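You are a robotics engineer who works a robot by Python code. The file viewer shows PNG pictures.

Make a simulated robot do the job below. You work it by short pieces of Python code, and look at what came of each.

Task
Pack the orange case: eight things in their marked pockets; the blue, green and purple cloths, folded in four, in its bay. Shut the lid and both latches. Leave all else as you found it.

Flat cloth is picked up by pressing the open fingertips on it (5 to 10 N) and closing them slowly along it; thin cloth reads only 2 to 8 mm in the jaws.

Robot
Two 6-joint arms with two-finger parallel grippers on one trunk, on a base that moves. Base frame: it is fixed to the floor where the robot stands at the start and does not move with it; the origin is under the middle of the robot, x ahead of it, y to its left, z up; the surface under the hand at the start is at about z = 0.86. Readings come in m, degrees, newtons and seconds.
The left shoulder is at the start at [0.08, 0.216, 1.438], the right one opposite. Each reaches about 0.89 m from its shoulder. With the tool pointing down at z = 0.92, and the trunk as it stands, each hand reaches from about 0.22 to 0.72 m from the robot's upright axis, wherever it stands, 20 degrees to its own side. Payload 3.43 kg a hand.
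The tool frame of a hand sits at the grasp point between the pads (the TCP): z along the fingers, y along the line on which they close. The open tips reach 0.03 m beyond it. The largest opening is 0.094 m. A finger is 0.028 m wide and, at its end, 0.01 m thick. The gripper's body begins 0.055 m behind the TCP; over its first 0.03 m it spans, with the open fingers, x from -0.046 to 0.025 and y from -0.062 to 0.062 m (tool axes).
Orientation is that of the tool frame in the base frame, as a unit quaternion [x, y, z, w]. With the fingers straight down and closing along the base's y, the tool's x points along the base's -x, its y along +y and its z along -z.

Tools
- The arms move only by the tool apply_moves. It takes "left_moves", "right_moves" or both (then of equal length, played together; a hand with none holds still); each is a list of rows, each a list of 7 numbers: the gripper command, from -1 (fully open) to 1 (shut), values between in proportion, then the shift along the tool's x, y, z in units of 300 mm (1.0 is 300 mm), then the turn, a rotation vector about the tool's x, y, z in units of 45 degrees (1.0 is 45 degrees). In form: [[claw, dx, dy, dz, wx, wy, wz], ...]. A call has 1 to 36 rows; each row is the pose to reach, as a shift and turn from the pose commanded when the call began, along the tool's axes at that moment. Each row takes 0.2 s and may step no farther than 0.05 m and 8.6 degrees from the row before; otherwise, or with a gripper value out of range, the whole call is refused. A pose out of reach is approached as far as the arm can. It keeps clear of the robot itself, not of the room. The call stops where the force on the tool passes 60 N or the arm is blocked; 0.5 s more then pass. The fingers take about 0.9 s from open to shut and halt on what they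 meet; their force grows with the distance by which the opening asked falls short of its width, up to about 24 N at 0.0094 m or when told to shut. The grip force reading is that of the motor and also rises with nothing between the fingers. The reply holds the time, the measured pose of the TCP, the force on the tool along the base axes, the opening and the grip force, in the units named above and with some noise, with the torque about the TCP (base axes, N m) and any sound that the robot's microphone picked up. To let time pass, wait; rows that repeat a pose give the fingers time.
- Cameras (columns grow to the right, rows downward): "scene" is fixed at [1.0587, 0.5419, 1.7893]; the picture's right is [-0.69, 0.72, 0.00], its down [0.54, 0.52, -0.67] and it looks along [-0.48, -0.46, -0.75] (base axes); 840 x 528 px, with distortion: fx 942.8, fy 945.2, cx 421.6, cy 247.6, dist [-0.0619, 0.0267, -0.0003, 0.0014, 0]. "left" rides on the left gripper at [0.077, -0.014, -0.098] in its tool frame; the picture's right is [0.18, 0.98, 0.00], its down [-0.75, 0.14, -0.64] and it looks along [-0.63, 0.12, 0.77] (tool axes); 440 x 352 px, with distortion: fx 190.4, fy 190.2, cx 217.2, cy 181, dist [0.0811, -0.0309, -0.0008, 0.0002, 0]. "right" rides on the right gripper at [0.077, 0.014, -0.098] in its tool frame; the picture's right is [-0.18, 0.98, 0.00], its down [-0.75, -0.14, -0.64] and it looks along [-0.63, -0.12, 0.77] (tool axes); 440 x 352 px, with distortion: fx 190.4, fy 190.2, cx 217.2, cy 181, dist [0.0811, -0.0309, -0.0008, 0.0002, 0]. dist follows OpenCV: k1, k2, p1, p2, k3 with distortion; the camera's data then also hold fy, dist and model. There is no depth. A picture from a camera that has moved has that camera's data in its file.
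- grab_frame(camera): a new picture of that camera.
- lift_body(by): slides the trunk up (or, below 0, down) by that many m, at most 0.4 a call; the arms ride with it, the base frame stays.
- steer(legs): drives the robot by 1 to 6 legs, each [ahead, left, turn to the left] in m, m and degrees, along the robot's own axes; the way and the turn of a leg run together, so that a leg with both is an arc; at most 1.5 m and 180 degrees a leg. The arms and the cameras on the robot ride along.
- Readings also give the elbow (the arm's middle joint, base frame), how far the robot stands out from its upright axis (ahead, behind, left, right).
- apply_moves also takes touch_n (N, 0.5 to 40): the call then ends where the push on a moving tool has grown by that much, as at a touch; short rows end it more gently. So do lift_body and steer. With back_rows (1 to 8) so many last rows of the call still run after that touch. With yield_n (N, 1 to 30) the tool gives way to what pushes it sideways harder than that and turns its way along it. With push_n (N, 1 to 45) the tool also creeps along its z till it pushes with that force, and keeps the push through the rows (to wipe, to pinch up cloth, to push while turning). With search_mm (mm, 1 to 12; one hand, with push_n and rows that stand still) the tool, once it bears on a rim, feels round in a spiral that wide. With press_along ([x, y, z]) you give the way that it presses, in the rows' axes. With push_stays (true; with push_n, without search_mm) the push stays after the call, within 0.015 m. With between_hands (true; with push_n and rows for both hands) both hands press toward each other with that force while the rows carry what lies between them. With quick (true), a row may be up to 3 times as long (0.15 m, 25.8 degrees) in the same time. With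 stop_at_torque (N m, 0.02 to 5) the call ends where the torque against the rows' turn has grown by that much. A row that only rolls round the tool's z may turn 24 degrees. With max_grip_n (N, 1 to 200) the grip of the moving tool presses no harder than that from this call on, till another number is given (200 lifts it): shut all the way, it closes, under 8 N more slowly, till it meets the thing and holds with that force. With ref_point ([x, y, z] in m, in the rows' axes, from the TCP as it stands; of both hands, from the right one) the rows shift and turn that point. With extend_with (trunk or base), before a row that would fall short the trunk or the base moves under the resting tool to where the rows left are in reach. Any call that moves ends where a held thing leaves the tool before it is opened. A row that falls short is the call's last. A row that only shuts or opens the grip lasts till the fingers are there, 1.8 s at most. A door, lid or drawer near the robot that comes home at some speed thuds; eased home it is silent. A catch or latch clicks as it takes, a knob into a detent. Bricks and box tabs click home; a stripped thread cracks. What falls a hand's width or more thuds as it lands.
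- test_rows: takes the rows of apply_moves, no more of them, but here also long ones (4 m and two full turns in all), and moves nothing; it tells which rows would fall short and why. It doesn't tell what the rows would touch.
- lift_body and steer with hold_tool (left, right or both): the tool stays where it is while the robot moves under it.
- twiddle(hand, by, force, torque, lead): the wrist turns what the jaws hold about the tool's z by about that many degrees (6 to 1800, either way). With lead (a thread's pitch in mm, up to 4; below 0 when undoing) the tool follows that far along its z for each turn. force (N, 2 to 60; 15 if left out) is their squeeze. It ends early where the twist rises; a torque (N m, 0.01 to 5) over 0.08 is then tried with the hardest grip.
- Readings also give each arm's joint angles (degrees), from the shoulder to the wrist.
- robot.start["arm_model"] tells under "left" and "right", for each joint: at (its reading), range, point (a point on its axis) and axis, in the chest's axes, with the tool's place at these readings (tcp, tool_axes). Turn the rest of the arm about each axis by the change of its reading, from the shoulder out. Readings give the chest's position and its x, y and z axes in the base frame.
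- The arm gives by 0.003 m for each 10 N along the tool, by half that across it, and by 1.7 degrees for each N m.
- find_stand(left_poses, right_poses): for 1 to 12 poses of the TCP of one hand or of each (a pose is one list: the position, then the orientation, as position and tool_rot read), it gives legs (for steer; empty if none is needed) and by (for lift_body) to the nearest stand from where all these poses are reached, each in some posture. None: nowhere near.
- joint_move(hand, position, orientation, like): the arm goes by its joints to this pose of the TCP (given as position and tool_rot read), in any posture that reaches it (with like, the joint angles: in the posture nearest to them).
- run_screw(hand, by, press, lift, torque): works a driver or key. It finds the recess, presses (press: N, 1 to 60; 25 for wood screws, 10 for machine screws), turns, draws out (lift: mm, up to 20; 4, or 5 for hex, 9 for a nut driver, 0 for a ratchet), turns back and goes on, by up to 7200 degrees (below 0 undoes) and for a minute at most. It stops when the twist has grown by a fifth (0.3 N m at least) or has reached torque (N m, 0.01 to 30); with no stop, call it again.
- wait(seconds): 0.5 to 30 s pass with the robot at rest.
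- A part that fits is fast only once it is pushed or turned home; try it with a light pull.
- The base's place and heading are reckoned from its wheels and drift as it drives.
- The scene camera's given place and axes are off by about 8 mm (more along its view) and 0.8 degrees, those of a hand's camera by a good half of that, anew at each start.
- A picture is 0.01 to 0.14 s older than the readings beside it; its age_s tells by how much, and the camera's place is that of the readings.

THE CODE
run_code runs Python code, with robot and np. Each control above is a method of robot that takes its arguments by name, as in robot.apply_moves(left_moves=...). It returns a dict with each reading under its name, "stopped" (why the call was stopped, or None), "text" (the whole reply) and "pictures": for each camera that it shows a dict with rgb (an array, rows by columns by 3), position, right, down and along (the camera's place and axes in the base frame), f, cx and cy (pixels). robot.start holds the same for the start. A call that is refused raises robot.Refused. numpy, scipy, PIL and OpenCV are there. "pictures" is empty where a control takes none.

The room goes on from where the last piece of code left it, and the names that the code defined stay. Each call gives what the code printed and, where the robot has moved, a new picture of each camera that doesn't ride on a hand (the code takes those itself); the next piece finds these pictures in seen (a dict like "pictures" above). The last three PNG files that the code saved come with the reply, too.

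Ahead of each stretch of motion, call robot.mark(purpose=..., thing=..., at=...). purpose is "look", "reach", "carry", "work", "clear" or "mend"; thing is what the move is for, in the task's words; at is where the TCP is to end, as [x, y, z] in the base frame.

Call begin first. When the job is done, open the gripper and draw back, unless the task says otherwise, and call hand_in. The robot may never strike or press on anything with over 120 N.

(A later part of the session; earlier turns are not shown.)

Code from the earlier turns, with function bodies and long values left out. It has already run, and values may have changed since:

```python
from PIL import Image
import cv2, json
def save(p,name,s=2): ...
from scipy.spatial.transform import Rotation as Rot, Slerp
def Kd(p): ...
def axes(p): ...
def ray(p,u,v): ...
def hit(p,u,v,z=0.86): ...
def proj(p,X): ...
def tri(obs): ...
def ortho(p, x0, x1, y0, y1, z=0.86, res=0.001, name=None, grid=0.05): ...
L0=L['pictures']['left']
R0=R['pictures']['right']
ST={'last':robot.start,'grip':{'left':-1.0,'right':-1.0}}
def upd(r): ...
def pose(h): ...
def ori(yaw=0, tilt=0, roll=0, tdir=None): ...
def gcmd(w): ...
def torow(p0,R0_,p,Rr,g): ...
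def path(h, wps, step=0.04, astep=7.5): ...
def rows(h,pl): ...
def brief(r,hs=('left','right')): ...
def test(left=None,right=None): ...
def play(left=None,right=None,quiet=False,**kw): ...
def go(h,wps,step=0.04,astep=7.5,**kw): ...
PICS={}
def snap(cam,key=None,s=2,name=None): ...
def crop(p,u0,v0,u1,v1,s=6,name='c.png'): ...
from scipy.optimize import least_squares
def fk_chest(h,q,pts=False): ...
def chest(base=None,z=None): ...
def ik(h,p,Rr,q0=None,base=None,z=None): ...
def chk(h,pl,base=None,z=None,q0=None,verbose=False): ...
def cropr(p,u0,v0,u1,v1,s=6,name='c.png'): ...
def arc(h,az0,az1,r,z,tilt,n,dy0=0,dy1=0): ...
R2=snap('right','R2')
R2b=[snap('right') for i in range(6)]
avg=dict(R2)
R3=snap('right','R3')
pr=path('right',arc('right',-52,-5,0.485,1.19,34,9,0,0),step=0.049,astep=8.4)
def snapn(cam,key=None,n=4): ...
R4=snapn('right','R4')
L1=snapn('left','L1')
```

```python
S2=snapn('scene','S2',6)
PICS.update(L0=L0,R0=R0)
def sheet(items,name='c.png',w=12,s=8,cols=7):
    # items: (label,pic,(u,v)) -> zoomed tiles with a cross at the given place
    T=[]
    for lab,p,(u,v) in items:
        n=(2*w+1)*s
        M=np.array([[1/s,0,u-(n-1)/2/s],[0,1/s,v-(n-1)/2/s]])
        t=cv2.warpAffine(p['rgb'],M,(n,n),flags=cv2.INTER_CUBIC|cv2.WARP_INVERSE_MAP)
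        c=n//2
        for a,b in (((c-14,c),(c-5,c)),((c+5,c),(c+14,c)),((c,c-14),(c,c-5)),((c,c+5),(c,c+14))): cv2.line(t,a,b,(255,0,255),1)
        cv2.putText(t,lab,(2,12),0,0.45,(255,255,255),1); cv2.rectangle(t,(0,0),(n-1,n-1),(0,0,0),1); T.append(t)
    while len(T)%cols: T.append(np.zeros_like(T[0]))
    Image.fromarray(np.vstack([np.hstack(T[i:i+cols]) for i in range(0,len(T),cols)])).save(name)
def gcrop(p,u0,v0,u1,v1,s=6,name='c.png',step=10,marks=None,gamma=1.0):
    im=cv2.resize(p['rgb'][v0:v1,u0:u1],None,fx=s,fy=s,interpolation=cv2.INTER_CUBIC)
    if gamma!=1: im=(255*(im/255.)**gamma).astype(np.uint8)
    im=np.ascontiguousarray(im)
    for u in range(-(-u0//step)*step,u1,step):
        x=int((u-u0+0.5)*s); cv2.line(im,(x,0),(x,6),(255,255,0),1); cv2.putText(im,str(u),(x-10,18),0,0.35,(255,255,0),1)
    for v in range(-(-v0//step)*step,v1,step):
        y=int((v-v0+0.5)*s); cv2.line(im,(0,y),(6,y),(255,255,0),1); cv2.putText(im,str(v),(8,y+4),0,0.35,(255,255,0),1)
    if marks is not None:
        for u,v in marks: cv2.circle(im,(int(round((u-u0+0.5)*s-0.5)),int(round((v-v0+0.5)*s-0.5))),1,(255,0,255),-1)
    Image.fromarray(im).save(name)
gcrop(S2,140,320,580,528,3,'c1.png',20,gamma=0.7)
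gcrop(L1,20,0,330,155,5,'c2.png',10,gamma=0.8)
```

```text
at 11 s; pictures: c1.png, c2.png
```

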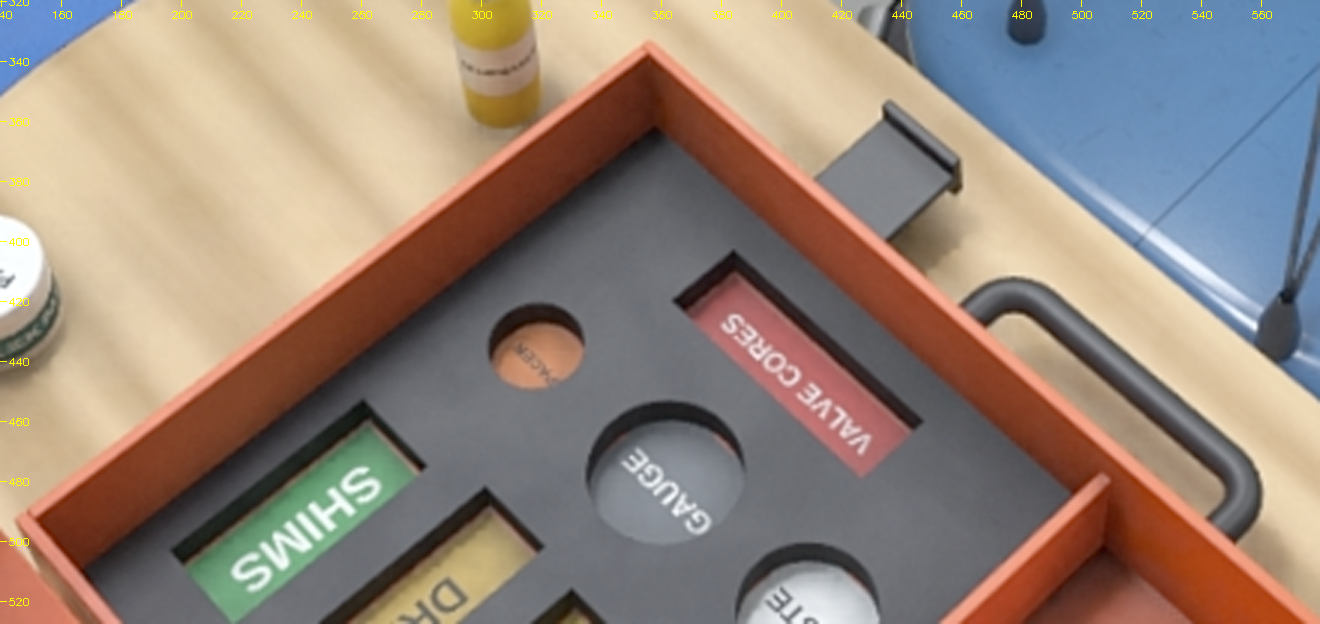

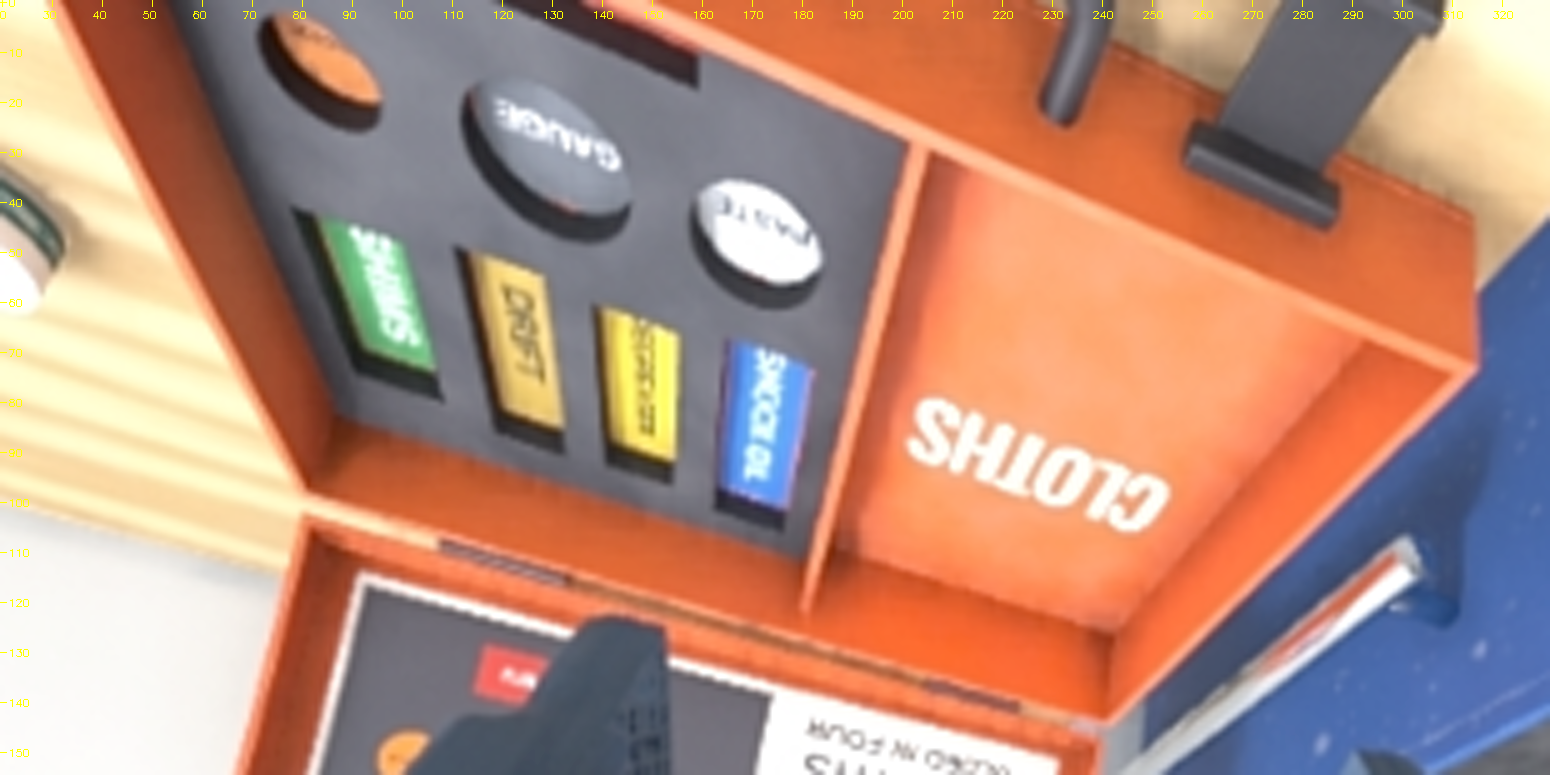

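```python
def cp(x,y,u0,v0,s): return (u0+(x+0.5)/s-0.5, v0+(y+0.5)/s-0.5)
def cpr(x,y,u1,v1,s): return (u1-(x+0.5)/s-0.5, v1-(y+0.5)/s-0.5)
OBS={}
def add(k,name,uv): OBS[(k,name)]=tuple(map(float,uv))
for n,xy in dict(rFR=(649,40),rBR=(17,518),fFR=(657,127),fBR=(84,568),fvNR=(734,250),fvFR=(672,301),fvNL=(924,423),fvFL=(863,479),
   fsNR=(363,399),fsNL=(427,466),fsFR=(170,551),fsFL=(235,622),fdNR=(486,486),fdNL=(544,548),fgNR=(572,588),fspacer=(536.5,346),fgauge=(665.5,472.5)).items(): add('S2',n,cp(*xy,140,320,3))
for n,xy in dict(rBR=(302,497),rFL=(1478,368),rBL=(1108,722),fBR=(335,414),fvFL=(699,90),fsNR=(291,208),fsFR=(353,386),fsFL=(445,402),fdNR=(454,246),fdNL=(543,271),fdFR=(494,436),fdFL=(566,455),
   fgNR=(594,304),fgNL=(680,333),fgFR=(606,464),fgFL=(674,485),foNR=(726,339),foNL=(816,369),foFR=(715,509),foFL=(785,531),fspacer=(320,71),fgauge=(546,160),fpaste=(756,243)).items(): add('L1',n,cp(*xy,20,0,5))
for n,xy in dict(tbNL=(599,501),tbNR=(380,309),tbFR=(57,489),tbFL=(259,720),tgNL=(344,286),tgNR=(170,130),tgFL=(22,461),ospacer=(169,664)).items(): add('S2',n,cp(*xy,0,0,2))
for n,xy in dict(tbNL=(424,215),tbNR=(55,262),tgNL=(8,274),rFR=(783,320)).items(): add('R0',n,cp(*xy,0,0,2))
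for n,xy in dict(tbFR=(833,212),tgFL=(783,243),tgFR=(556,371),tgNR=(290,199),ospacer=(1206,87),wNL=(237,268),wFL=(499,400),wNR=(131,395),oshimA=(892,270)).items(): add('R1',n,cp(*xy,0,0,3))
del OBS[('R1','oshimA')]
for n,xy in dict(tgFR=(352,554),tgNR=(576,690),wNL=(648,579),wFL=(438,495),wNR=(762,415)).items(): add('R3',n,cpr(*xy,440,260,3))
for n,xy in dict(tbFL=(513,586),tbFR=(827,507),tgFL=(870,493),tgFR=(1131,436),ospacer=(567,508),wFL=(1212,423),rBR=(245,497)).items(): add('R4',n,cpr(*xy,440,260,3))
add('L0','rFL',cp(572,418,0,0,2))
sheet([(k+' '+n,PICS[k],uv) for (k,n),uv in OBS.items() if n[0] in 'tworx'],cols=8,w=10,s=8)
```

```text
at 11 s; pictures: c.png
```

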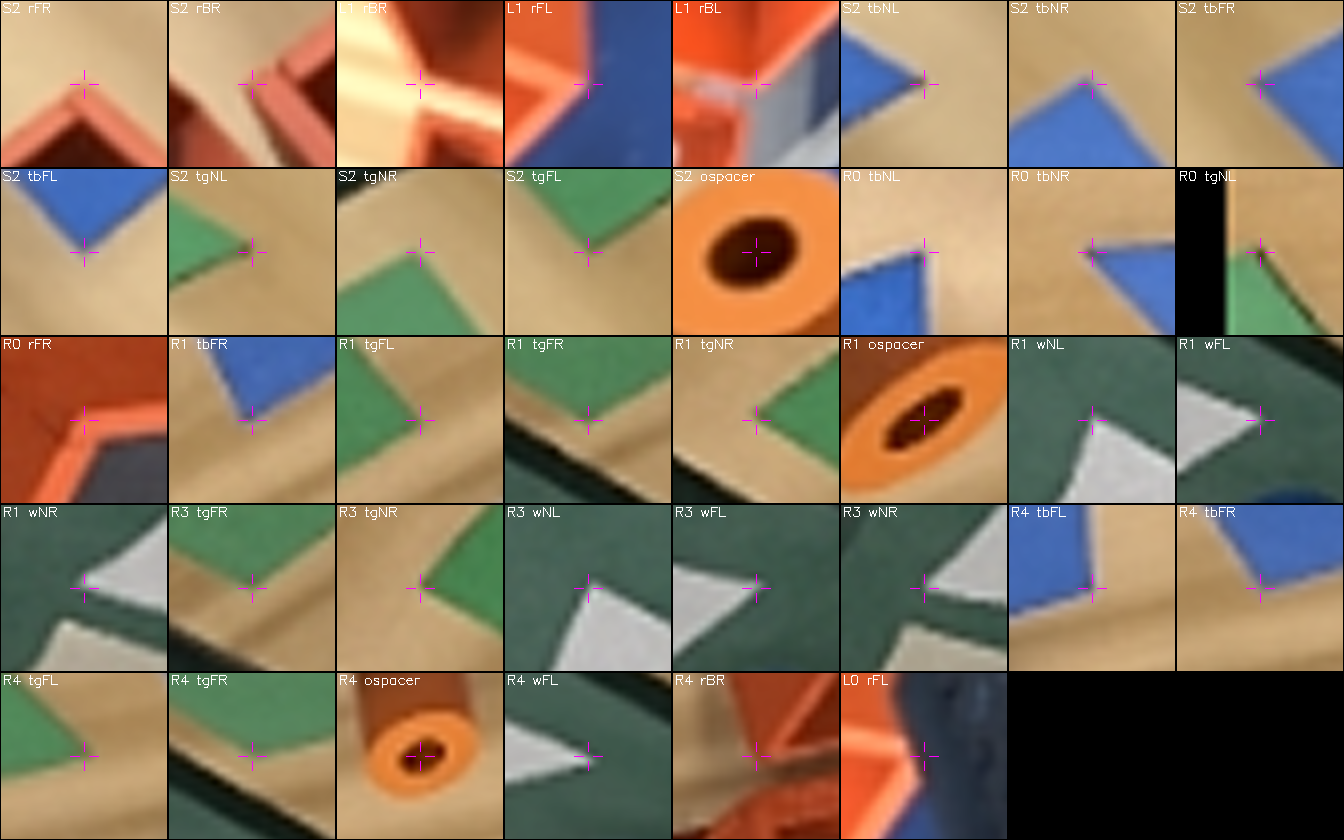

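```python
del OBS[('L0','rFL')]
def nud(k,n,du,dv): u,v=OBS[(k,n)]; OBS[(k,n)]=(u+du,v+dv)
nud('S2','tbNR',-0.5,-1.0); nud('S2','tgNR',-0.5,-0.3); nud('S2','ospacer',-0.4,0); nud('R0','tbNR',-0.4,-0.5); nud('R0','tgNL',-0.4,-0.6); nud('R0','tbNL',0,-0.5); nud('R1','wNL',0,-0.5); nud('R1','wNR',0,-0.5); nud('R3','wNL',0,-0.8); nud('R3','wNR',0,-0.5);nud('R4','ospacer',0.3,0); nud('R4','wFL',0.7,0.5); nud('R4','tbFR',0.5,0.2)
def t2b(h,pt,r=None):
    r=r or ST['last']; return np.array(r[h+'_position'])+Rot.from_quat(r[h+'_tool_rot']).apply(pt)
fp=[[x,y,z] for x in (-0.014,0,0.014) for y in (-0.047,0.047) for z in (0.03,0.015,0)]+[[x,y,0.03] for x in (-0.014,0.014) for y in (-0.057,0.057)]
gcrop(R4,105,100,345,225,6,'c1.png',marks=proj(R4,t2b('right',fp)),gamma=0.55)
gcrop(L1,95,105,335,250,6,'c2.png',marks=proj(L1,t2b('left',fp)),gamma=0.55)
```

```text
at 11 s; pictures: c1.png, c2.png
```

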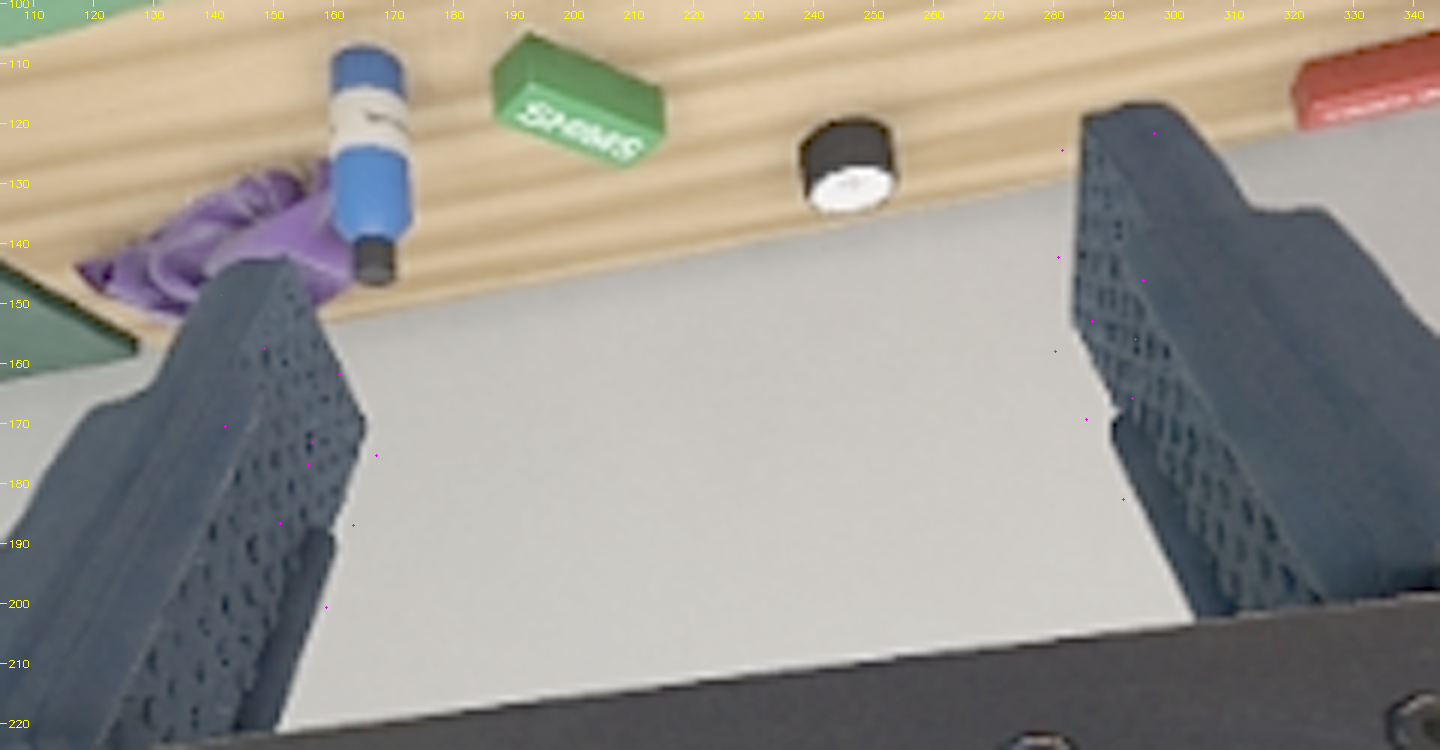

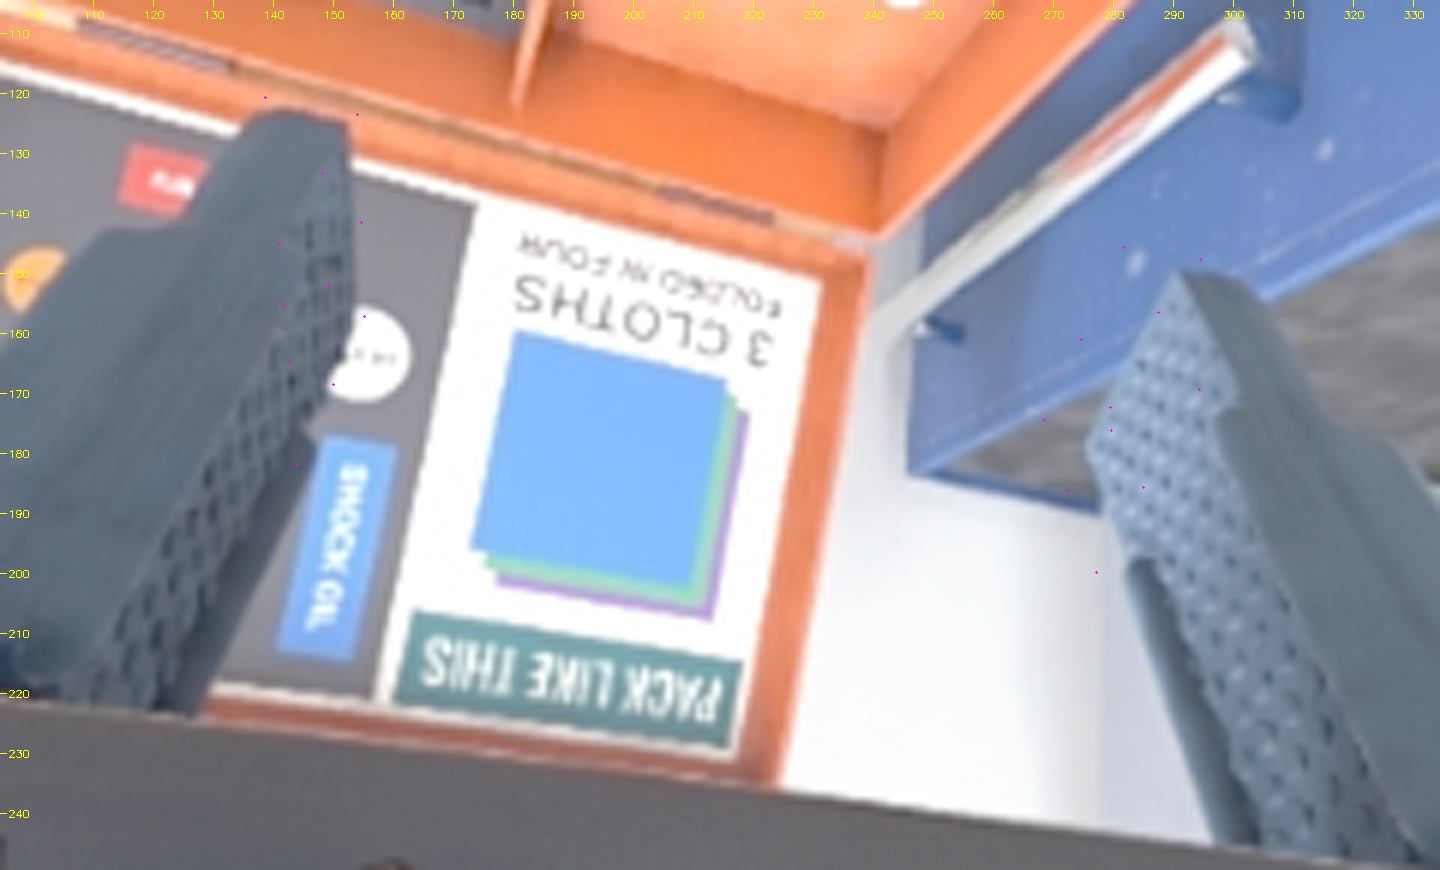

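```python
def toolcam(h):
    p=robot.start['pictures'].get(h) or {'left':L0,'right':R0}[h]
    r=robot.start; Rr=Rot.from_quat(r[h+'_tool_rot'])
    q=dict(p); q['position']=np.array([0.077,-0.014 if h=='left' else 0.014,-0.098])
    q['position_est']=Rr.inv().apply(np.array(p['position'])-np.array(r[h+'_position']))
    for k in ('right','down','along'): q[k]=Rr.inv().apply(p[k])
    return q
TC={h:toolcam(h) for h in ('left','right')}
print(TC['left']['position_est'],TC['right']['position_est'],axes(TC['left']).T,axes(TC['right']).T)
for h in TC: TC[h]['position']=(TC[h]['position']+TC[h]['position_est'])/2
def corr(p,x):
    q=dict(p); A=axes(p); q['position']=np.array(p['position'])+A@x[:3]; B=A@cv2.Rodrigues(np.array(x[3:6]))[0]
    q['right'],q['down'],q['along']=B.T; return q
FING={'right':[cp(*xy,105,100,6) for xy in [(287,259),(367,427),(1082,117),(1071,322)]]+[cp(*xy,0,0,3) for xy in [(263,750),(420,731),(836,685),(1038,666)]],
      'left':[cp(*xy,95,105,6) for xy in [(347,122),(356,322),(1180,269),(1084,447)]]+[cp(*xy,0,0,3) for xy in [(251,752),(476,770),(941,823),(1119,846)]]}
CAMI={'S':0,'L':1,'R':2}
def bundle(OBS,zt_prior=(0.86,0.005)):
    names=sorted({n for k,n in OBS}); planes={'t':0.86,'f':0.875,'r':0.93}
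    X0=[]
    for n in names:
        o=[(PICS[k],*uv) for (k,m),uv in OBS.items() if m==n]
        X0.append(hit(*o[0],planes[n[0]]) if n[0] in planes else tri(o)[0])
    x0=np.r_[np.zeros(18),0.86,0.875,0.93,0.014,0.047,0.03,0.025,-0.065,0.022,0.045,np.ravel(X0)]
    keys=sorted({k for k,n in OBS})
    def f(x):
        res=[]; P=x[28:].reshape(-1,3); zp=dict(t=x[18],f=x[19],r=x[20])
        for k in keys:
            i=CAMI[k[0]]; ns=[n for kk,n in OBS if kk==k]
            res+=list(((proj(corr(PICS[k],x[6*i:6*i+6]),P[[names.index(n) for n in ns]])-np.array([OBS[(k,n)] for n in ns]))/0.5).ravel())
        for n,X in zip(names,P):
            if n[0] in zp: res.append((X[2]-zp[n[0]])/0.0004)
        w,o,tz,xs,zs,y1,y2=x[21:28]
        G=[[w,-o,tz],[-w,-o,tz],[w,o,tz],[-w,o,tz],[xs,-y2,zs],[xs,-y1,zs],[xs,y1,zs],[xs,y2,zs]]
        for h,i in (('left',1),('right',2)): res+=list(((proj(corr(TC[h],x[6*i:6*i+6]),G)-np.array(FING[h]))/0.7).ravel())
        res+=list(x[0:3]/0.007)+list(x[3:6]/0.01)+list(x[6:9]/0.003)+list(x[9:12]/0.006)+list(x[12:15]/0.003)+list(x[15:18]/0.006)
        res+=[(w-0.014)/0.0007,(o-0.047)/0.0007,(tz-0.03)/0.001,(xs-0.025)/0.01,(x[18]-zt_prior[0])/zt_prior[1]]
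        return np.array(res)
    s=least_squares(f,x0,loss='soft_l1',f_scale=2,x_scale=0.01)
    x=s.x; print('rms',np.sqrt(np.mean(s.fun**2)),'max',np.abs(s.fun).max()); print(x[:18].reshape(3,6)); print('planes',x[18:21],'grip',x[21:28])
    return x,dict(zip(names,x[28:].reshape(-1,3))),s
xb,PT,sol=bundle(OBS)
for n in PT: print(n,PT[n])
print(np.round(sol.fun[-55:-23],1))
```

```text
[ 0.0766 -0.0143 -0.0982] [ 0.0772  0.0133 -0.098 ] [[ 0.1849  0.9828 -0.0005]
 [-0.7537  0.1415 -0.6418]
 [-0.6306  0.1191  0.7669]] [[-0.1839  0.9829 -0.0012]
 [-0.7545 -0.1419 -0.6408]
 [-0.63   -0.1169  0.7677]]
rms 0.6234575240633565 max 3.7115761759909844
[[ 0.0005 -0.0101 -0.0054 -0.0023 -0.0026 -0.0007]
 [-0.0011 -0.0027  0.0083  0.0017 -0.01   -0.0068]
 [-0.0005  0.0034  0.0023 -0.001  -0.0019 -0.0005]]
planes [0.8589 0.8808 0.9286] grip [ 0.0136  0.0478  0.0297  0.0247 -0.0645  0.0212  0.0388]
fBR [0.9197 0.0347 0.8811]
fFR [0.6495 0.044  0.8808]
fdFL [0.9052 0.141  0.8808]
fdFR [0.9073 0.1074 0.8808]
fdNL [0.8005 0.1449 0.8805]
fdNR [0.7995 0.1126 0.8809]
fgFL [0.9032 0.1936 0.8808]
fgFR [0.9028 0.1603 0.8808]
fgNL [0.8046 0.1989 0.8808]
fgNR [0.8045 0.1637 0.8809]
fgauge [0.7502 0.154  0.8805]
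foFL [0.9137 0.2519 0.8808]
foFR [0.9126 0.2145 0.8808]
foNL [0.799  0.2564 0.8808]
foNR [0.7995 0.2179 0.8808]
fpaste [0.7505 0.2281 0.8808]
fsFL [0.8945 0.0885 0.8807]
fsFR [0.8943 0.051  0.881 ]
fsNL [0.8088 0.091  0.8808]
fsNR [0.8077 0.0538 0.8809]
fspacer [0.7478 0.0825 0.8806]
fvFL [0.7036 0.2074 0.8809]
fvFR [0.7    0.1051 0.8808]
fvNL [0.6719 0.2079 0.8808]
fvNR [0.6682 0.106  0.8808]
ospacer [ 0.8555 -0.2178  0.895 ]
rBL [0.9432 0.4624 0.9286]
rBR [0.9314 0.0291 0.9283]
rFL [0.6612 0.4777 0.9286]
rFR [0.6455 0.0389 0.9288]
tbFL [ 0.8321 -0.1713  0.8589]
tbFR [ 0.8199 -0.429   0.8591]
tbNL [ 0.5708 -0.1551  0.8589]
tbNR [ 0.5586 -0.4152  0.859 ]
tgFL [ 0.8225 -0.4712  0.8588]
tgFR [ 0.8095 -0.7292  0.8589]
tgNL [ 0.5613 -0.4547  0.8588]
tgNR [ 0.5494 -0.7153  0.859 ]
wFL [ 0.8059 -0.8157  0.8553]
wNL [ 0.5509 -0.807   0.8567]
wNR [ 0.551  -1.064   0.8515]
[ 0.1  0.2 -0.1  1.7 -1.2  0.1  0.6 -0.6  0.  -0.  -0.2  0.4  0.2 -0.3
  0.3 -0.6 -0.1 -0.7 -0.2  0.5 -0.3 -0.4 -0.  -0.6 -0.1  0.6  0.6  0.2
  0.1 -0.1 -0.4 -0.2]
at 11 s; pictures: none, as the robot has not moved
```

```python
CAL={'scene':xb[0:6],'left':xb[6:12],'right':xb[12:18]}
CAMN={'S':'scene','L':'left','R':'right'}
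def C(k): return corr(PICS[k],CAL[CAMN[k[0]]])
def circ(c,r,z,n=40): 
    a=np.linspace(0,2*np.pi,n+1); return np.c_[c[0]+r*np.cos(a),c[1]+r*np.sin(a),np.full(n+1,z)]
def rect(c,l,w,yaw,z):
    Rz=Rot.from_euler('z',yaw,degrees=True); return Rz.apply([[l/2,w/2,0],[l/2,-w/2,0],[-l/2,-w/2,0],[-l/2,w/2,0],[l/2,w/2,0]])+[c[0],c[1],z]
def dens(P,n=8):
    P=np.array(P); return np.vstack([np.linspace(P[i],P[i+1],n) for i in range(len(P)-1)])
def over(p,curves,box=None,s=6,gamma=0.8,rot=False,pad=8,col=(255,0,255)):
    U=[proj(p,dens(c) if len(c)<12 else c) for c in curves]
    if box is None:
        A=np.vstack(U); box=(int(A[:,0].min()-pad),int(A[:,1].min()-pad),int(A[:,0].max()+pad),int(A[:,1].max()+pad))
    u0,v0,u1,v1=box
    M=np.array([[1/s,0,u0+0.5/s-0.5],[0,1/s,v0+0.5/s-0.5]])
    im=cv2.warpAffine(p['rgb'],M,(int((u1-u0)*s),int((v1-v0)*s)),flags=cv2.INTER_CUBIC|cv2.WARP_INVERSE_MAP)
    im=np.ascontiguousarray((255*(im/255.)**gamma).astype(np.uint8))
    for u in U: cv2.polylines(im,[np.clip(((u-[u0,v0]+0.5)*s-0.5)*16,-1e6,1e6).astype(np.int32)],False,col,1,cv2.LINE_AA,4)
    return im[::-1,::-1] if rot else im
def mosaic(ims,name='c.png',W=1500):
    rowsl=[[]];w=0
    for im in ims:
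        if w+im.shape[1]>W and rowsl[-1]: rowsl.append([]);w=0
        rowsl[-1].append(im);w+=im.shape[1]+4
    H=sum(max(i.shape[0] for i in r)+4 for r in rowsl); Wd=max(sum(i.shape[1]+4 for i in r) for r in rowsl)
    o=np.zeros((H,Wd,3),np.uint8);y=0
    for r in rowsl:
        x=0
        for i in r: o[y:y+i.shape[0],x:x+i.shape[1]]=i;x+=i.shape[1]+4
        y+=max(i.shape[0] for i in r)+4
    Image.fromarray(o).save(name)
ZT=0.859
print('paste top',tri([(C('S2'),*cp(268,238,100,380,8)),(C('R4'),*cpr(788,955,440,240,6))]))
print('gauge top',tri([(C('R1'),*cpr(372,400,440,160,6)),(C('R4'),*cp(850,189,105,100,6))]))
print('oil top',tri([(C('R1'),*cpr(955,166,440,160,6)),(C('R4'),*cp(376,279,105,100,6))]))
for a,b in [((630,408),(625,168)),((793,436),(497,121)),((845,368),(530,80)),((690,351),(665,128))]: print('shims',hit(C('R1'),*cpr(*a,440,160,6),ZT+0.03))
print('degr top',[hit(C('S2'),*cp(245,187,270,280,8),z) for z in (0.945,0.95,0.955)],'bottom',hit(C('S2'),*cp(305,575,270,280,8),ZT))
print('valve',[hit(C('R4'),*cpr(*a,440,240,6),z) for a,z in (((712,773),ZT),((705,732),ZT+0.028),((712,706),ZT+0.028),((528,815),ZT))])
print('lid top right',tri([(C('S2'),*cp(28,862,0,0,2)),(C('R4'),*cpr(150,140,440,240,6))]))
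```

```text
paste top (array([ 0.8766, -0.0854,  0.8941]), [0.0004197182999678937, 0.0004197182999679942])
gauge top (array([ 1.0394, -0.2479,  0.8969]), [0.0005748489724791195, 0.0005748489724790235])
oil top (array([ 0.9013, -0.4697,  0.9683]), [0.0005547936314155958, 0.0005547936314151455])
shims [ 0.9599 -0.3339  0.889 ]
shims [ 0.8895 -0.3836  0.889 ]
shims [ 0.9157 -0.4104  0.889 ]
shims [ 0.9818 -0.3598  0.889 ]
degr top [array([ 0.668 , -0.0296,  0.945 ]), array([ 0.6703, -0.0263,  0.95  ]), array([ 0.6725, -0.023 ,  0.955 ])] bottom [ 0.6723 -0.0237  0.859 ]
valve [array([ 1.0837, -0.0011,  0.859 ]), array([ 1.0791, -0.0047,  0.887 ]), array([ 1.1065, -0.0015,  0.887 ]), array([1.0853, 0.0874, 0.859 ])]
lid top right (array([1.0118, 0.0949, 1.2234]), [0.000675132983779181, 0.0006751329837792574])
at 11 s; pictures: none, as the robot has not moved
```

```python
def cyl(c,r,z0,z1): return [circ(c,r,z0),circ(c,r,z1)]
def box(c,l,w,yaw,z0,z1):
    a=rect(c,l,w,yaw,z0);b=rect(c,l,w,yaw,z1); return [a,b]+[np.array([a[i],b[i]]) for i in range(4)]
M=dict(paste=cyl((0.8766,-0.0854),0.025,ZT,0.894),spacer=cyl((0.8555,-0.2178),0.017,ZT,0.895),gauge=cyl((1.0394,-0.2479),0.028,ZT,0.895),
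 oil=cyl((0.8935,-0.468),0.016,ZT,0.94)+[circ((0.8935,-0.468),0.009,0.965)],degr=cyl((0.671,-0.025),0.0145,ZT,0.927)+[circ((0.671,-0.025),0.009,0.951)],
 shims=box((0.940,-0.372),0.079,0.031,34,ZT,0.891),valve=box((1.097,0.046),0.095,0.026,88,ZT,0.888))
ims=[]
for n,ks in dict(paste=['S2','R4'],spacer=['S2','R4'],gauge=['R1','R4'],oil=['R1','R4'],degr=['S2'],shims=['R1','R4'],valve=['R4']).items():
    for k in ks: ims.append(over(C(k),M[n],s=5 if k[0]=='S' else 8,rot=k[0]!='S',pad=5))
mosaic(ims)
```

```text
at 11 s; pictures: c.png
```

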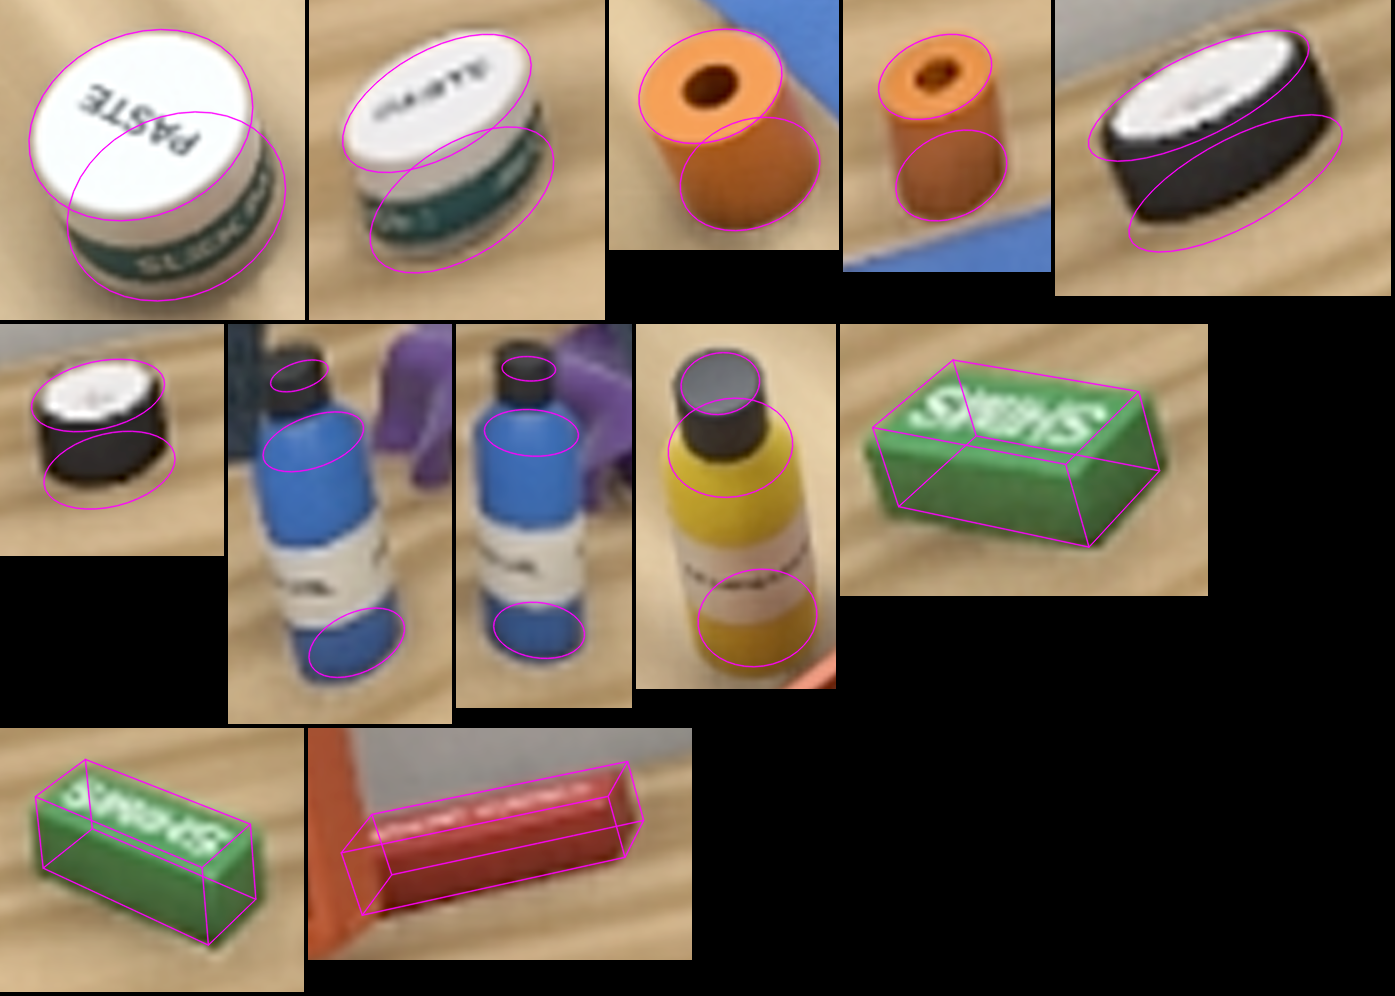

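```python
TCc={h:corr(TC[h],CAL[h]) for h in TC}
def toolhit(h,uv,ax,val):
    r=ray(TCc[h],*uv);o=TCc[h]['position'];return o+r*(val-o[ax])/r[ax]
for xy in [(1082,117),(1125,102),(1165,103),(1252,208),(1322,208),(1440,340)]: print(toolhit('right',cp(*xy,105,100,6),0,0.0136))
for xy in [(700,395),(740,374),(797,415)]: print('up',toolhit('right',cp(*xy,0,0,2),0,0.0136))
def side(h_,th): return ori(h_,th)*Rot.from_euler('z',180,degrees=True)
def multi(h,p,Rr,base=None,z=None):
    out=[]
    for j4 in (-120,-50,0,50,120):
        for j5 in (-50,40):
            for j6 in (-130,0,130):
                q,e=ik(h,p,Rr,[0,20,0,80,j4,j5,j6],base,z)
                if e<1e-3 and not any(np.abs(q-o).max()<2 for o in out): out.append(q)
    return out
for hd in (20,35,50,65):
    Rr=side(hd,72); p=np.array([0.671,-0.025,0.90])-Rr.apply([0,0,0.025])
    print(hd,[np.round(q) for q in multi('right',p,Rr)])
print('place',multi('right',[0.845,0.179,0.915],ori(-2,18),base=(0.36,0.03,0)))
```

```text
[0.0136 0.0478 0.0292]
[0.0136 0.0529 0.031 ]
[0.0136 0.0566 0.0288]
[0.0136 0.0565 0.0032]
[0.0136 0.0617 0.001 ]
[ 0.0136  0.0612 -0.0213]
up [ 0.0136  0.0512 -0.0464]
up [ 0.0136  0.06   -0.0423]
up [ 0.0136  0.0625 -0.0531]
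20 [array([ -17.,   11.,    0.,   64., -132.,    4.,  -49.]), array([-17.,  11.,   0.,  64.,  48.,  -4., 131.])]
35 [array([ -9.,  14.,   0.,  60., -98.,  25., -90.]), array([ -9.,  14.,   0.,  60.,  82., -25.,  90.])]
50 [array([  -3.,   21.,    0.,   49.,  -96.,   45., -100.]), array([ -3.,  21.,   0.,  49.,  84., -45.,  80.])]
65 [array([   1.,   39.,    0.,   17.,  -92.,   60., -120.]), array([  1.,  39.,   0.,  17.,  87., -60.,  60.])]
place [array([-47.0188,  24.1672,   0.    ,  70.1527, -13.6062, -82.5147,
        49.3931])]
at 11 s; pictures: none, as the robot has not moved
```

```python
def fk(h,q,base=None,z=None):
    c,A=chest(base,z); a,b=fk_chest(h,q); return c+A@a,Rot.from_matrix(A@b)
def resample(P,step=0.045,astep=8.0):
    s=[0]
    for a,b in zip(P[:-1],P[1:]): s.append(s[-1]+max(np.linalg.norm(b[0]-a[0])/step,np.degrees((a[1].inv()*b[1]).magnitude())/astep,1e-6))
    s=np.array(s); n=max(1,int(np.ceil(s[-1]))); out=[]
    for t in np.linspace(0,s[-1],n+1)[1:]:
        i=min(np.searchsorted(s,t,side='right')-1,len(P)-2); u=(t-s[i])/(s[i+1]-s[i]); a,b=P[i],P[i+1]
        out.append((a[0]+(b[0]-a[0])*u,a[1]*Rot.from_rotvec((a[1].inv()*b[1]).as_rotvec()*u),a[2]+(b[2]-a[2])*u))
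    return out
def jpath(h,p1,R1_,g1=None,like=None,start=None,lift=0.0,step=0.045,astep=8.0,straight=False):
    # orientation (and unless straight, position) follows a joint-space line
    if start is None: p0,R0_=pose(h); g0=ST['grip'][h]; q0=ik(h,p0,R0_)[0]
    else: p0,R0_,g0,q0=start
    g1=g0 if g1 is None else g1; p1=np.array(p1,float)
    q1,e=ik(h,p1,R1_,q0 if like is None else like)
    if e>1e-3: print('IK err',e,q1)
    a0,B0=fk(h,q0);a1,B1=fk(h,q1);P=[]
    for t in np.linspace(0,1,61):
        a,B=fk(h,q0+(q1-q0)*t)
        pp=p0+(p1-p0)*t if straight else a+(p0-a0)*(1-t)+(p1-a1)*t
        P.append((pp+[0,0,lift*np.sin(np.pi*t)],Rot.from_rotvec((R0_*B0.inv()).as_rotvec()*(1-t)+(R1_*B1.inv()).as_rotvec()*t)*B,g0+(g1-g0)*t))
    return resample(P,step,astep),q1
def stretch(h,pl,n):
    P=[(*pose(h),ST['grip'][h])]+list(pl); out=[]
    for t in np.linspace(0,len(pl),n+1)[1:]:
        i=min(int(t),len(pl)-1);u=t-i;a,b=P[i],P[i+1]
        out.append((a[0]+(b[0]-a[0])*u,a[1]*Rot.from_rotvec((a[1].inv()*b[1]).as_rotvec()*u),a[2]+(b[2]-a[2])*u))
    return out
def both(pl,pr,**kw):
    n=max(len(pl),len(pr)); return play(left=stretch('left',pl,n),right=stretch('right',pr,n),**kw)
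print('leg',hit(C('L0'),239,51,0), 'chest corner',tri([(C('L1'),*cp(1015,415,0,0,3)),(C('L0'),*cp(685,462,260,190,5))]))
for r_ in (0.28,0.33):
  for t in (15,25,35):
    print(r_,t,ik('left',[0.08+r_*np.cos(0.6),0.216+r_*np.sin(0.6),1.06],ori(34,t)))
Rg=side(50,73); axis=np.array([0.671,-0.025,ZT+0.040])
# lowest finger corner 8 mm past the bottle axis
def bottle_tcp(Rr,axis,th,d=0.008):
    z=Rr.apply([0,0,1]); hdir=np.r_[z[:2],0]/np.linalg.norm(z[:2]); s,c=np.sin(np.radians(th)),np.cos(np.radians(th))
    return axis+hdir*(d-0.03*s-0.014*c)+[0,0,0.03*c]
pg=bottle_tcp(Rg,axis,73); ppre=pg-Rg.apply([0,0,0.075]); print(pg,ppre)
pr,q1=jpath('right',ppre,Rg,gcmd(0.06),like=[-3,21,0,49,84,-45,80])
chk('right',pr,verbose=True); test(right=pr)
```

```text
leg [0.5876 0.4576 0.    ] chest corner (array([0.6658, 0.5481, 1.0243]), [0.017389835806961847, 0.017389835806962104])
0.28 15 (array([  34.3843,  -12.2591,    0.    ,  143.0545,    0.0721, -115.    ,
         -0.3464]), 0.003187162011434482)
0.28 25 (array([  34.4534,  -18.8749,    0.    ,  146.0788,    0.1619, -102.1833,
         -0.3891]), 7.20857205192263e-13)
0.28 35 (array([ 34.5476, -26.587 ,   0.    , 147.    ,   0.287 , -85.4215,
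        -0.4897]), 0.002069101674466996)
0.33 15 (array([  34.3828,   -4.356 ,    0.    ,  135.4315,    0.0721, -115.    ,
         -0.3446]), 0.004341431109706301)
0.33 25 (array([  34.4373,  -10.094 ,    0.    ,  139.0649,    0.1561, -103.9502,
         -0.3708]), 6.857646129233672e-09)
0.33 35 (array([ 34.5038, -17.1971,   0.    , 141.2055,   0.2578, -88.9883,
        -0.4349]), 6.754627782804045e-12)
[ 0.6551 -0.044   0.9078] [ 0.609  -0.0989  0.9297]
[ 0.579 -0.237  1.167] [   5.   20.    0.  121.    5. -108.    7.] 0.0
[ 0.59  -0.219  1.146] [   5.   20.    0.  117.   11. -104.   13.] 0.0
[ 0.598 -0.202  1.127] [   5.   19.    0.  114.   16. -100.   19.] 0.0
[ 0.604 -0.186  1.109] [  5.  18.   0. 110.  21. -97.  24.] 0.0
[ 0.608 -0.172  1.094] [  5.  18.   0. 107.  25. -93.  29.] 0.0
[ 0.611 -0.159  1.079] [  5.  17.   0. 104.  29. -90.  34.] 0.0
[ 0.613 -0.147  1.066] [  5.  16.   0. 101.  33. -87.  39.] 0.0
[ 0.614 -0.136  1.054] [  5.  16.   0.  98.  37. -84.  43.] 0.0
[ 0.614 -0.126  1.043] [  5.  15.   0.  95.  41. -81.  47.] 0.0
[ 0.615 -0.118  1.032] [  5.  15.   0.  93.  44. -78.  51.] 0.0
[ 0.615 -0.111  1.022] [  5.  14.   0.  90.  48. -76.  55.] 0.0
[ 0.615 -0.106  1.012] [  5.  14.   0.  87.  51. -73.  59.] 0.0
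[ 0.614 -0.101  1.003] [  5.  13.   0.  85.  55. -70.  63.] 0.0
[ 0.614 -0.098  0.993] [  5.  13.   0.  82.  58. -68.  67.] 0.0
[ 0.614 -0.096  0.984] [  5.  12.   0.  80.  61. -65.  71.] 0.0
[ 0.613 -0.094  0.974] [  5.  12.   0.  78.  65. -63.  74.] 0.0
[ 0.613 -0.094  0.963] [  5.  11.   0.  75.  68. -60.  78.] 0.0
[ 0.612 -0.095  0.953] [  5.  11.   0.  73.  71. -58.  81.] 0.0
[ 0.611 -0.096  0.941] [  5.  11.   0.  71.  74. -56.  85.] 0.0
[ 0.609 -0.099  0.93 ] [  5.  10.   0.  69.  77. -53.  88.] 0.0
right rows 20 max err 0.0000 at 1 qmin [   5.   10.    0.   69.    5. -108.    7.] qmax [  5.  20.   0. 121.  77. -53.  88.]
every row is in reach
at 11 s; pictures: scene
```

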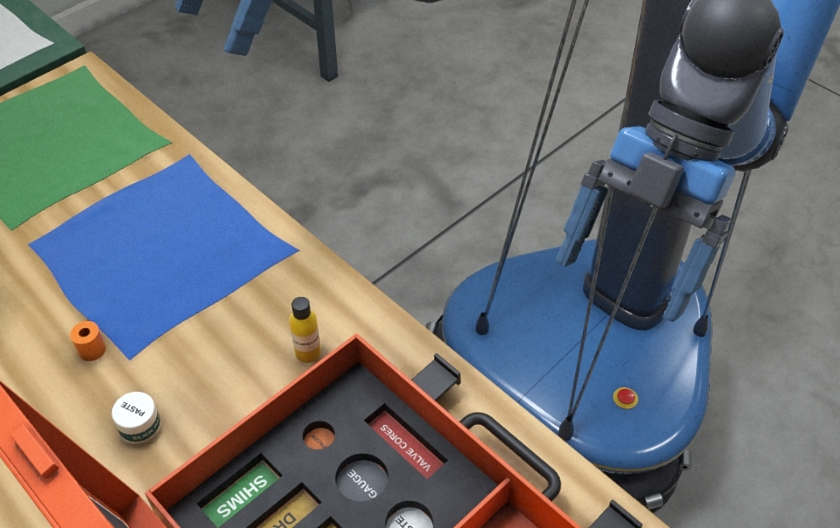

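```python
pl,_=jpath('left',[0.26,0.43,1.075],ori(50,25))
chk('left',pl)
robot.mark(purpose='reach',thing='degreaser',at=list(map(float,pg)))
both(pl,pr)
def look(cam,key,n=3):
    snapn(cam,key,n); return C(key)
A=look('right','R5');B=look('scene','S3')
def fingers(h,r=None):
    r=r or ST['last']; o=r[h+'_opening']/2+0.0008
    return [t2b(h,[[0.0136,s*o,0.0],[0.0136,s*o,0.0297],[-0.0136,s*o,0.0297],[-0.0136,s*o,0.0]],r) for s in (1,-1)]
mosaic([over(A,M['degr']+fingers('right'),box=(120,20,340,230),s=4),over(B,M['degr']+fingers('right'),s=5,pad=15)])
```

```text
IK err 0.005338072004155781 [  49.8311  -16.4697    0.      147.       -0.1039 -106.0765    0.1161]
left rows 8 max err 0.0053 at 7 qmin [  15.  -16.    0.  129.   -0. -114.   -2.] qmax [  50.   17.    0.  147.    2. -106.    0.]
t=15.2 stopped=None
 left p=[0.2864, 0.4294, 1.0812] q=[-0.382, 0.897, 0.089, 0.204] F=[-0.5, -0.2, -1.4] open=0.094 gf=0.1 j=[45.7, -13.7, 0.0, 146.5, -0.5, -107.1, 0.3]
 right p=[0.6096, -0.0967, 0.9422] q=[0.703, 0.398, 0.544, -0.226] F=[-0.2, -3.3, -2.6] open=0.0632 gf=0.1 j=[4.9, 10.5, 0.0, 71.0, 74.2, -56.1, 84.8]
  >left hand out of reach, approached as far as the arm can: row 19 (row 19: the arm would meet the robot's body; short by 0.01 m and 1.0 degrees)
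  >left joints allow a turn about the tool's z of: [170.0, -170.0]
  >right joints allow a turn about the tool's z of: [80.0, -250.0]
at 15 s; pictures: scene, c.png
```

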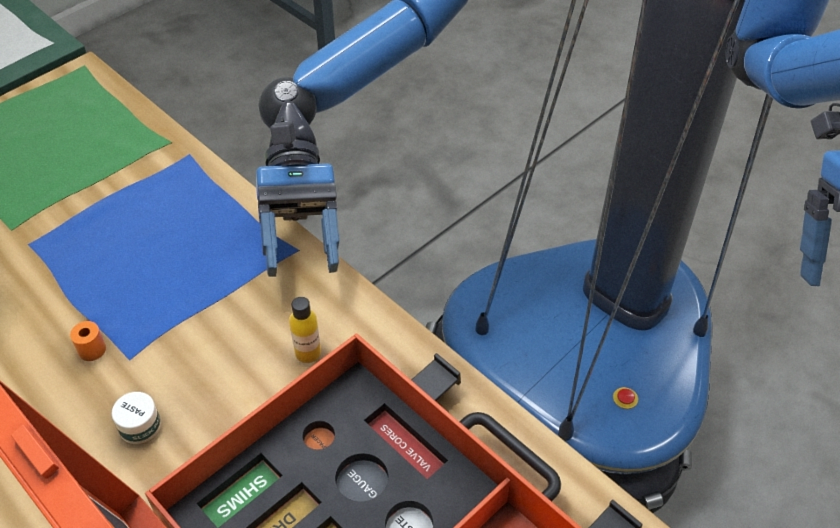

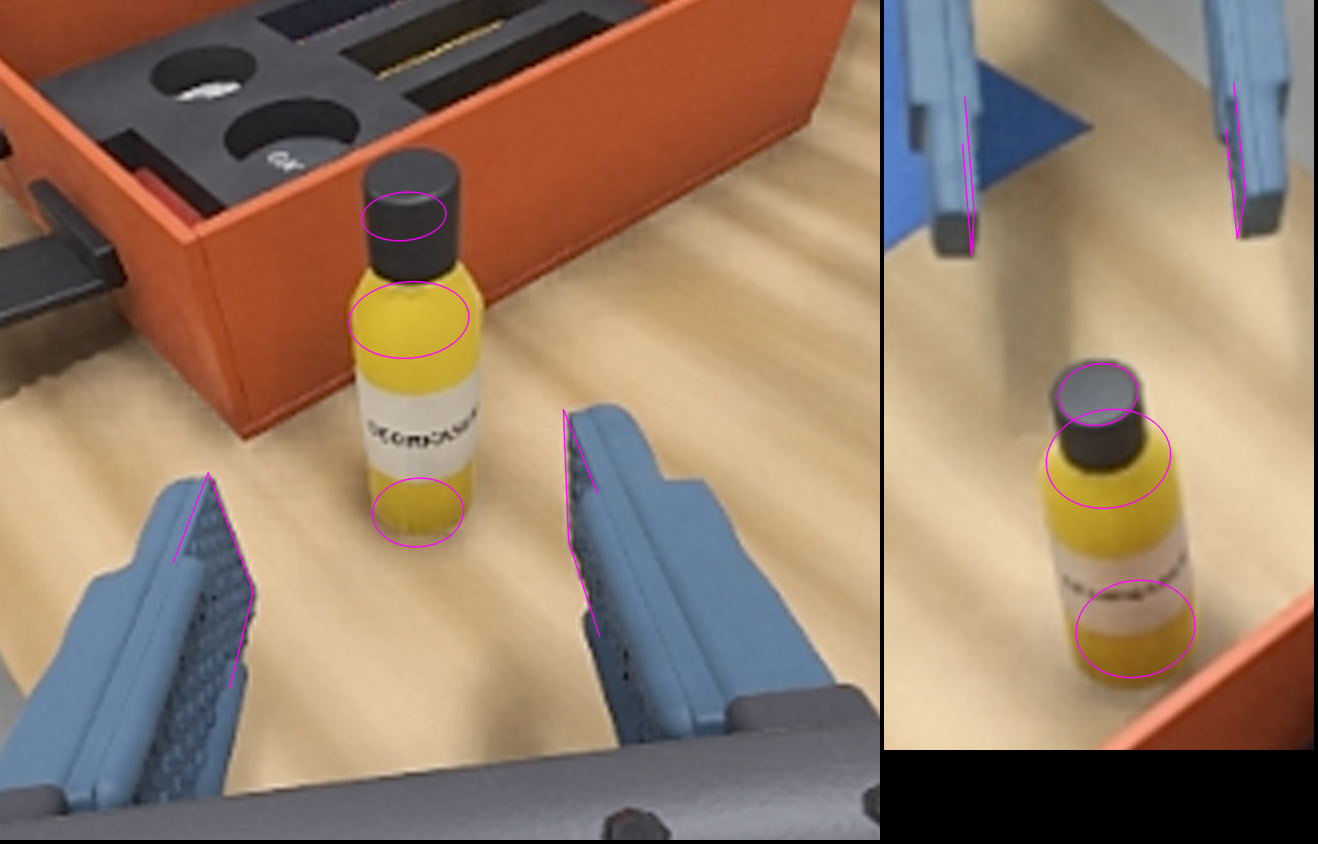

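```python
X,e=tri([(A,*cp(411,173,120,20,4)),(C('S2'),*cp(245,187,270,280,8))]);print(X,e)
M['degr']=cyl(X[:2],0.016,ZT,0.925)+[circ(X[:2],0.0095,X[2])]
case_pts=[PT[n] for n in ('rBR','rFR','rFL')]
mosaic([over(A,M['degr']+[np.array(case_pts),circ(PT['fgauge'],0.0305,0.881),circ(PT['fpaste'],0.028,0.881)],box=(120,20,290,170),s=5),over(B,M['degr'],s=6,pad=8)])
```

```text
[ 0.6743 -0.0223  0.957 ] [0.0010760280823461543, 0.001076028082346083]
at 15 s; pictures: c.png
```

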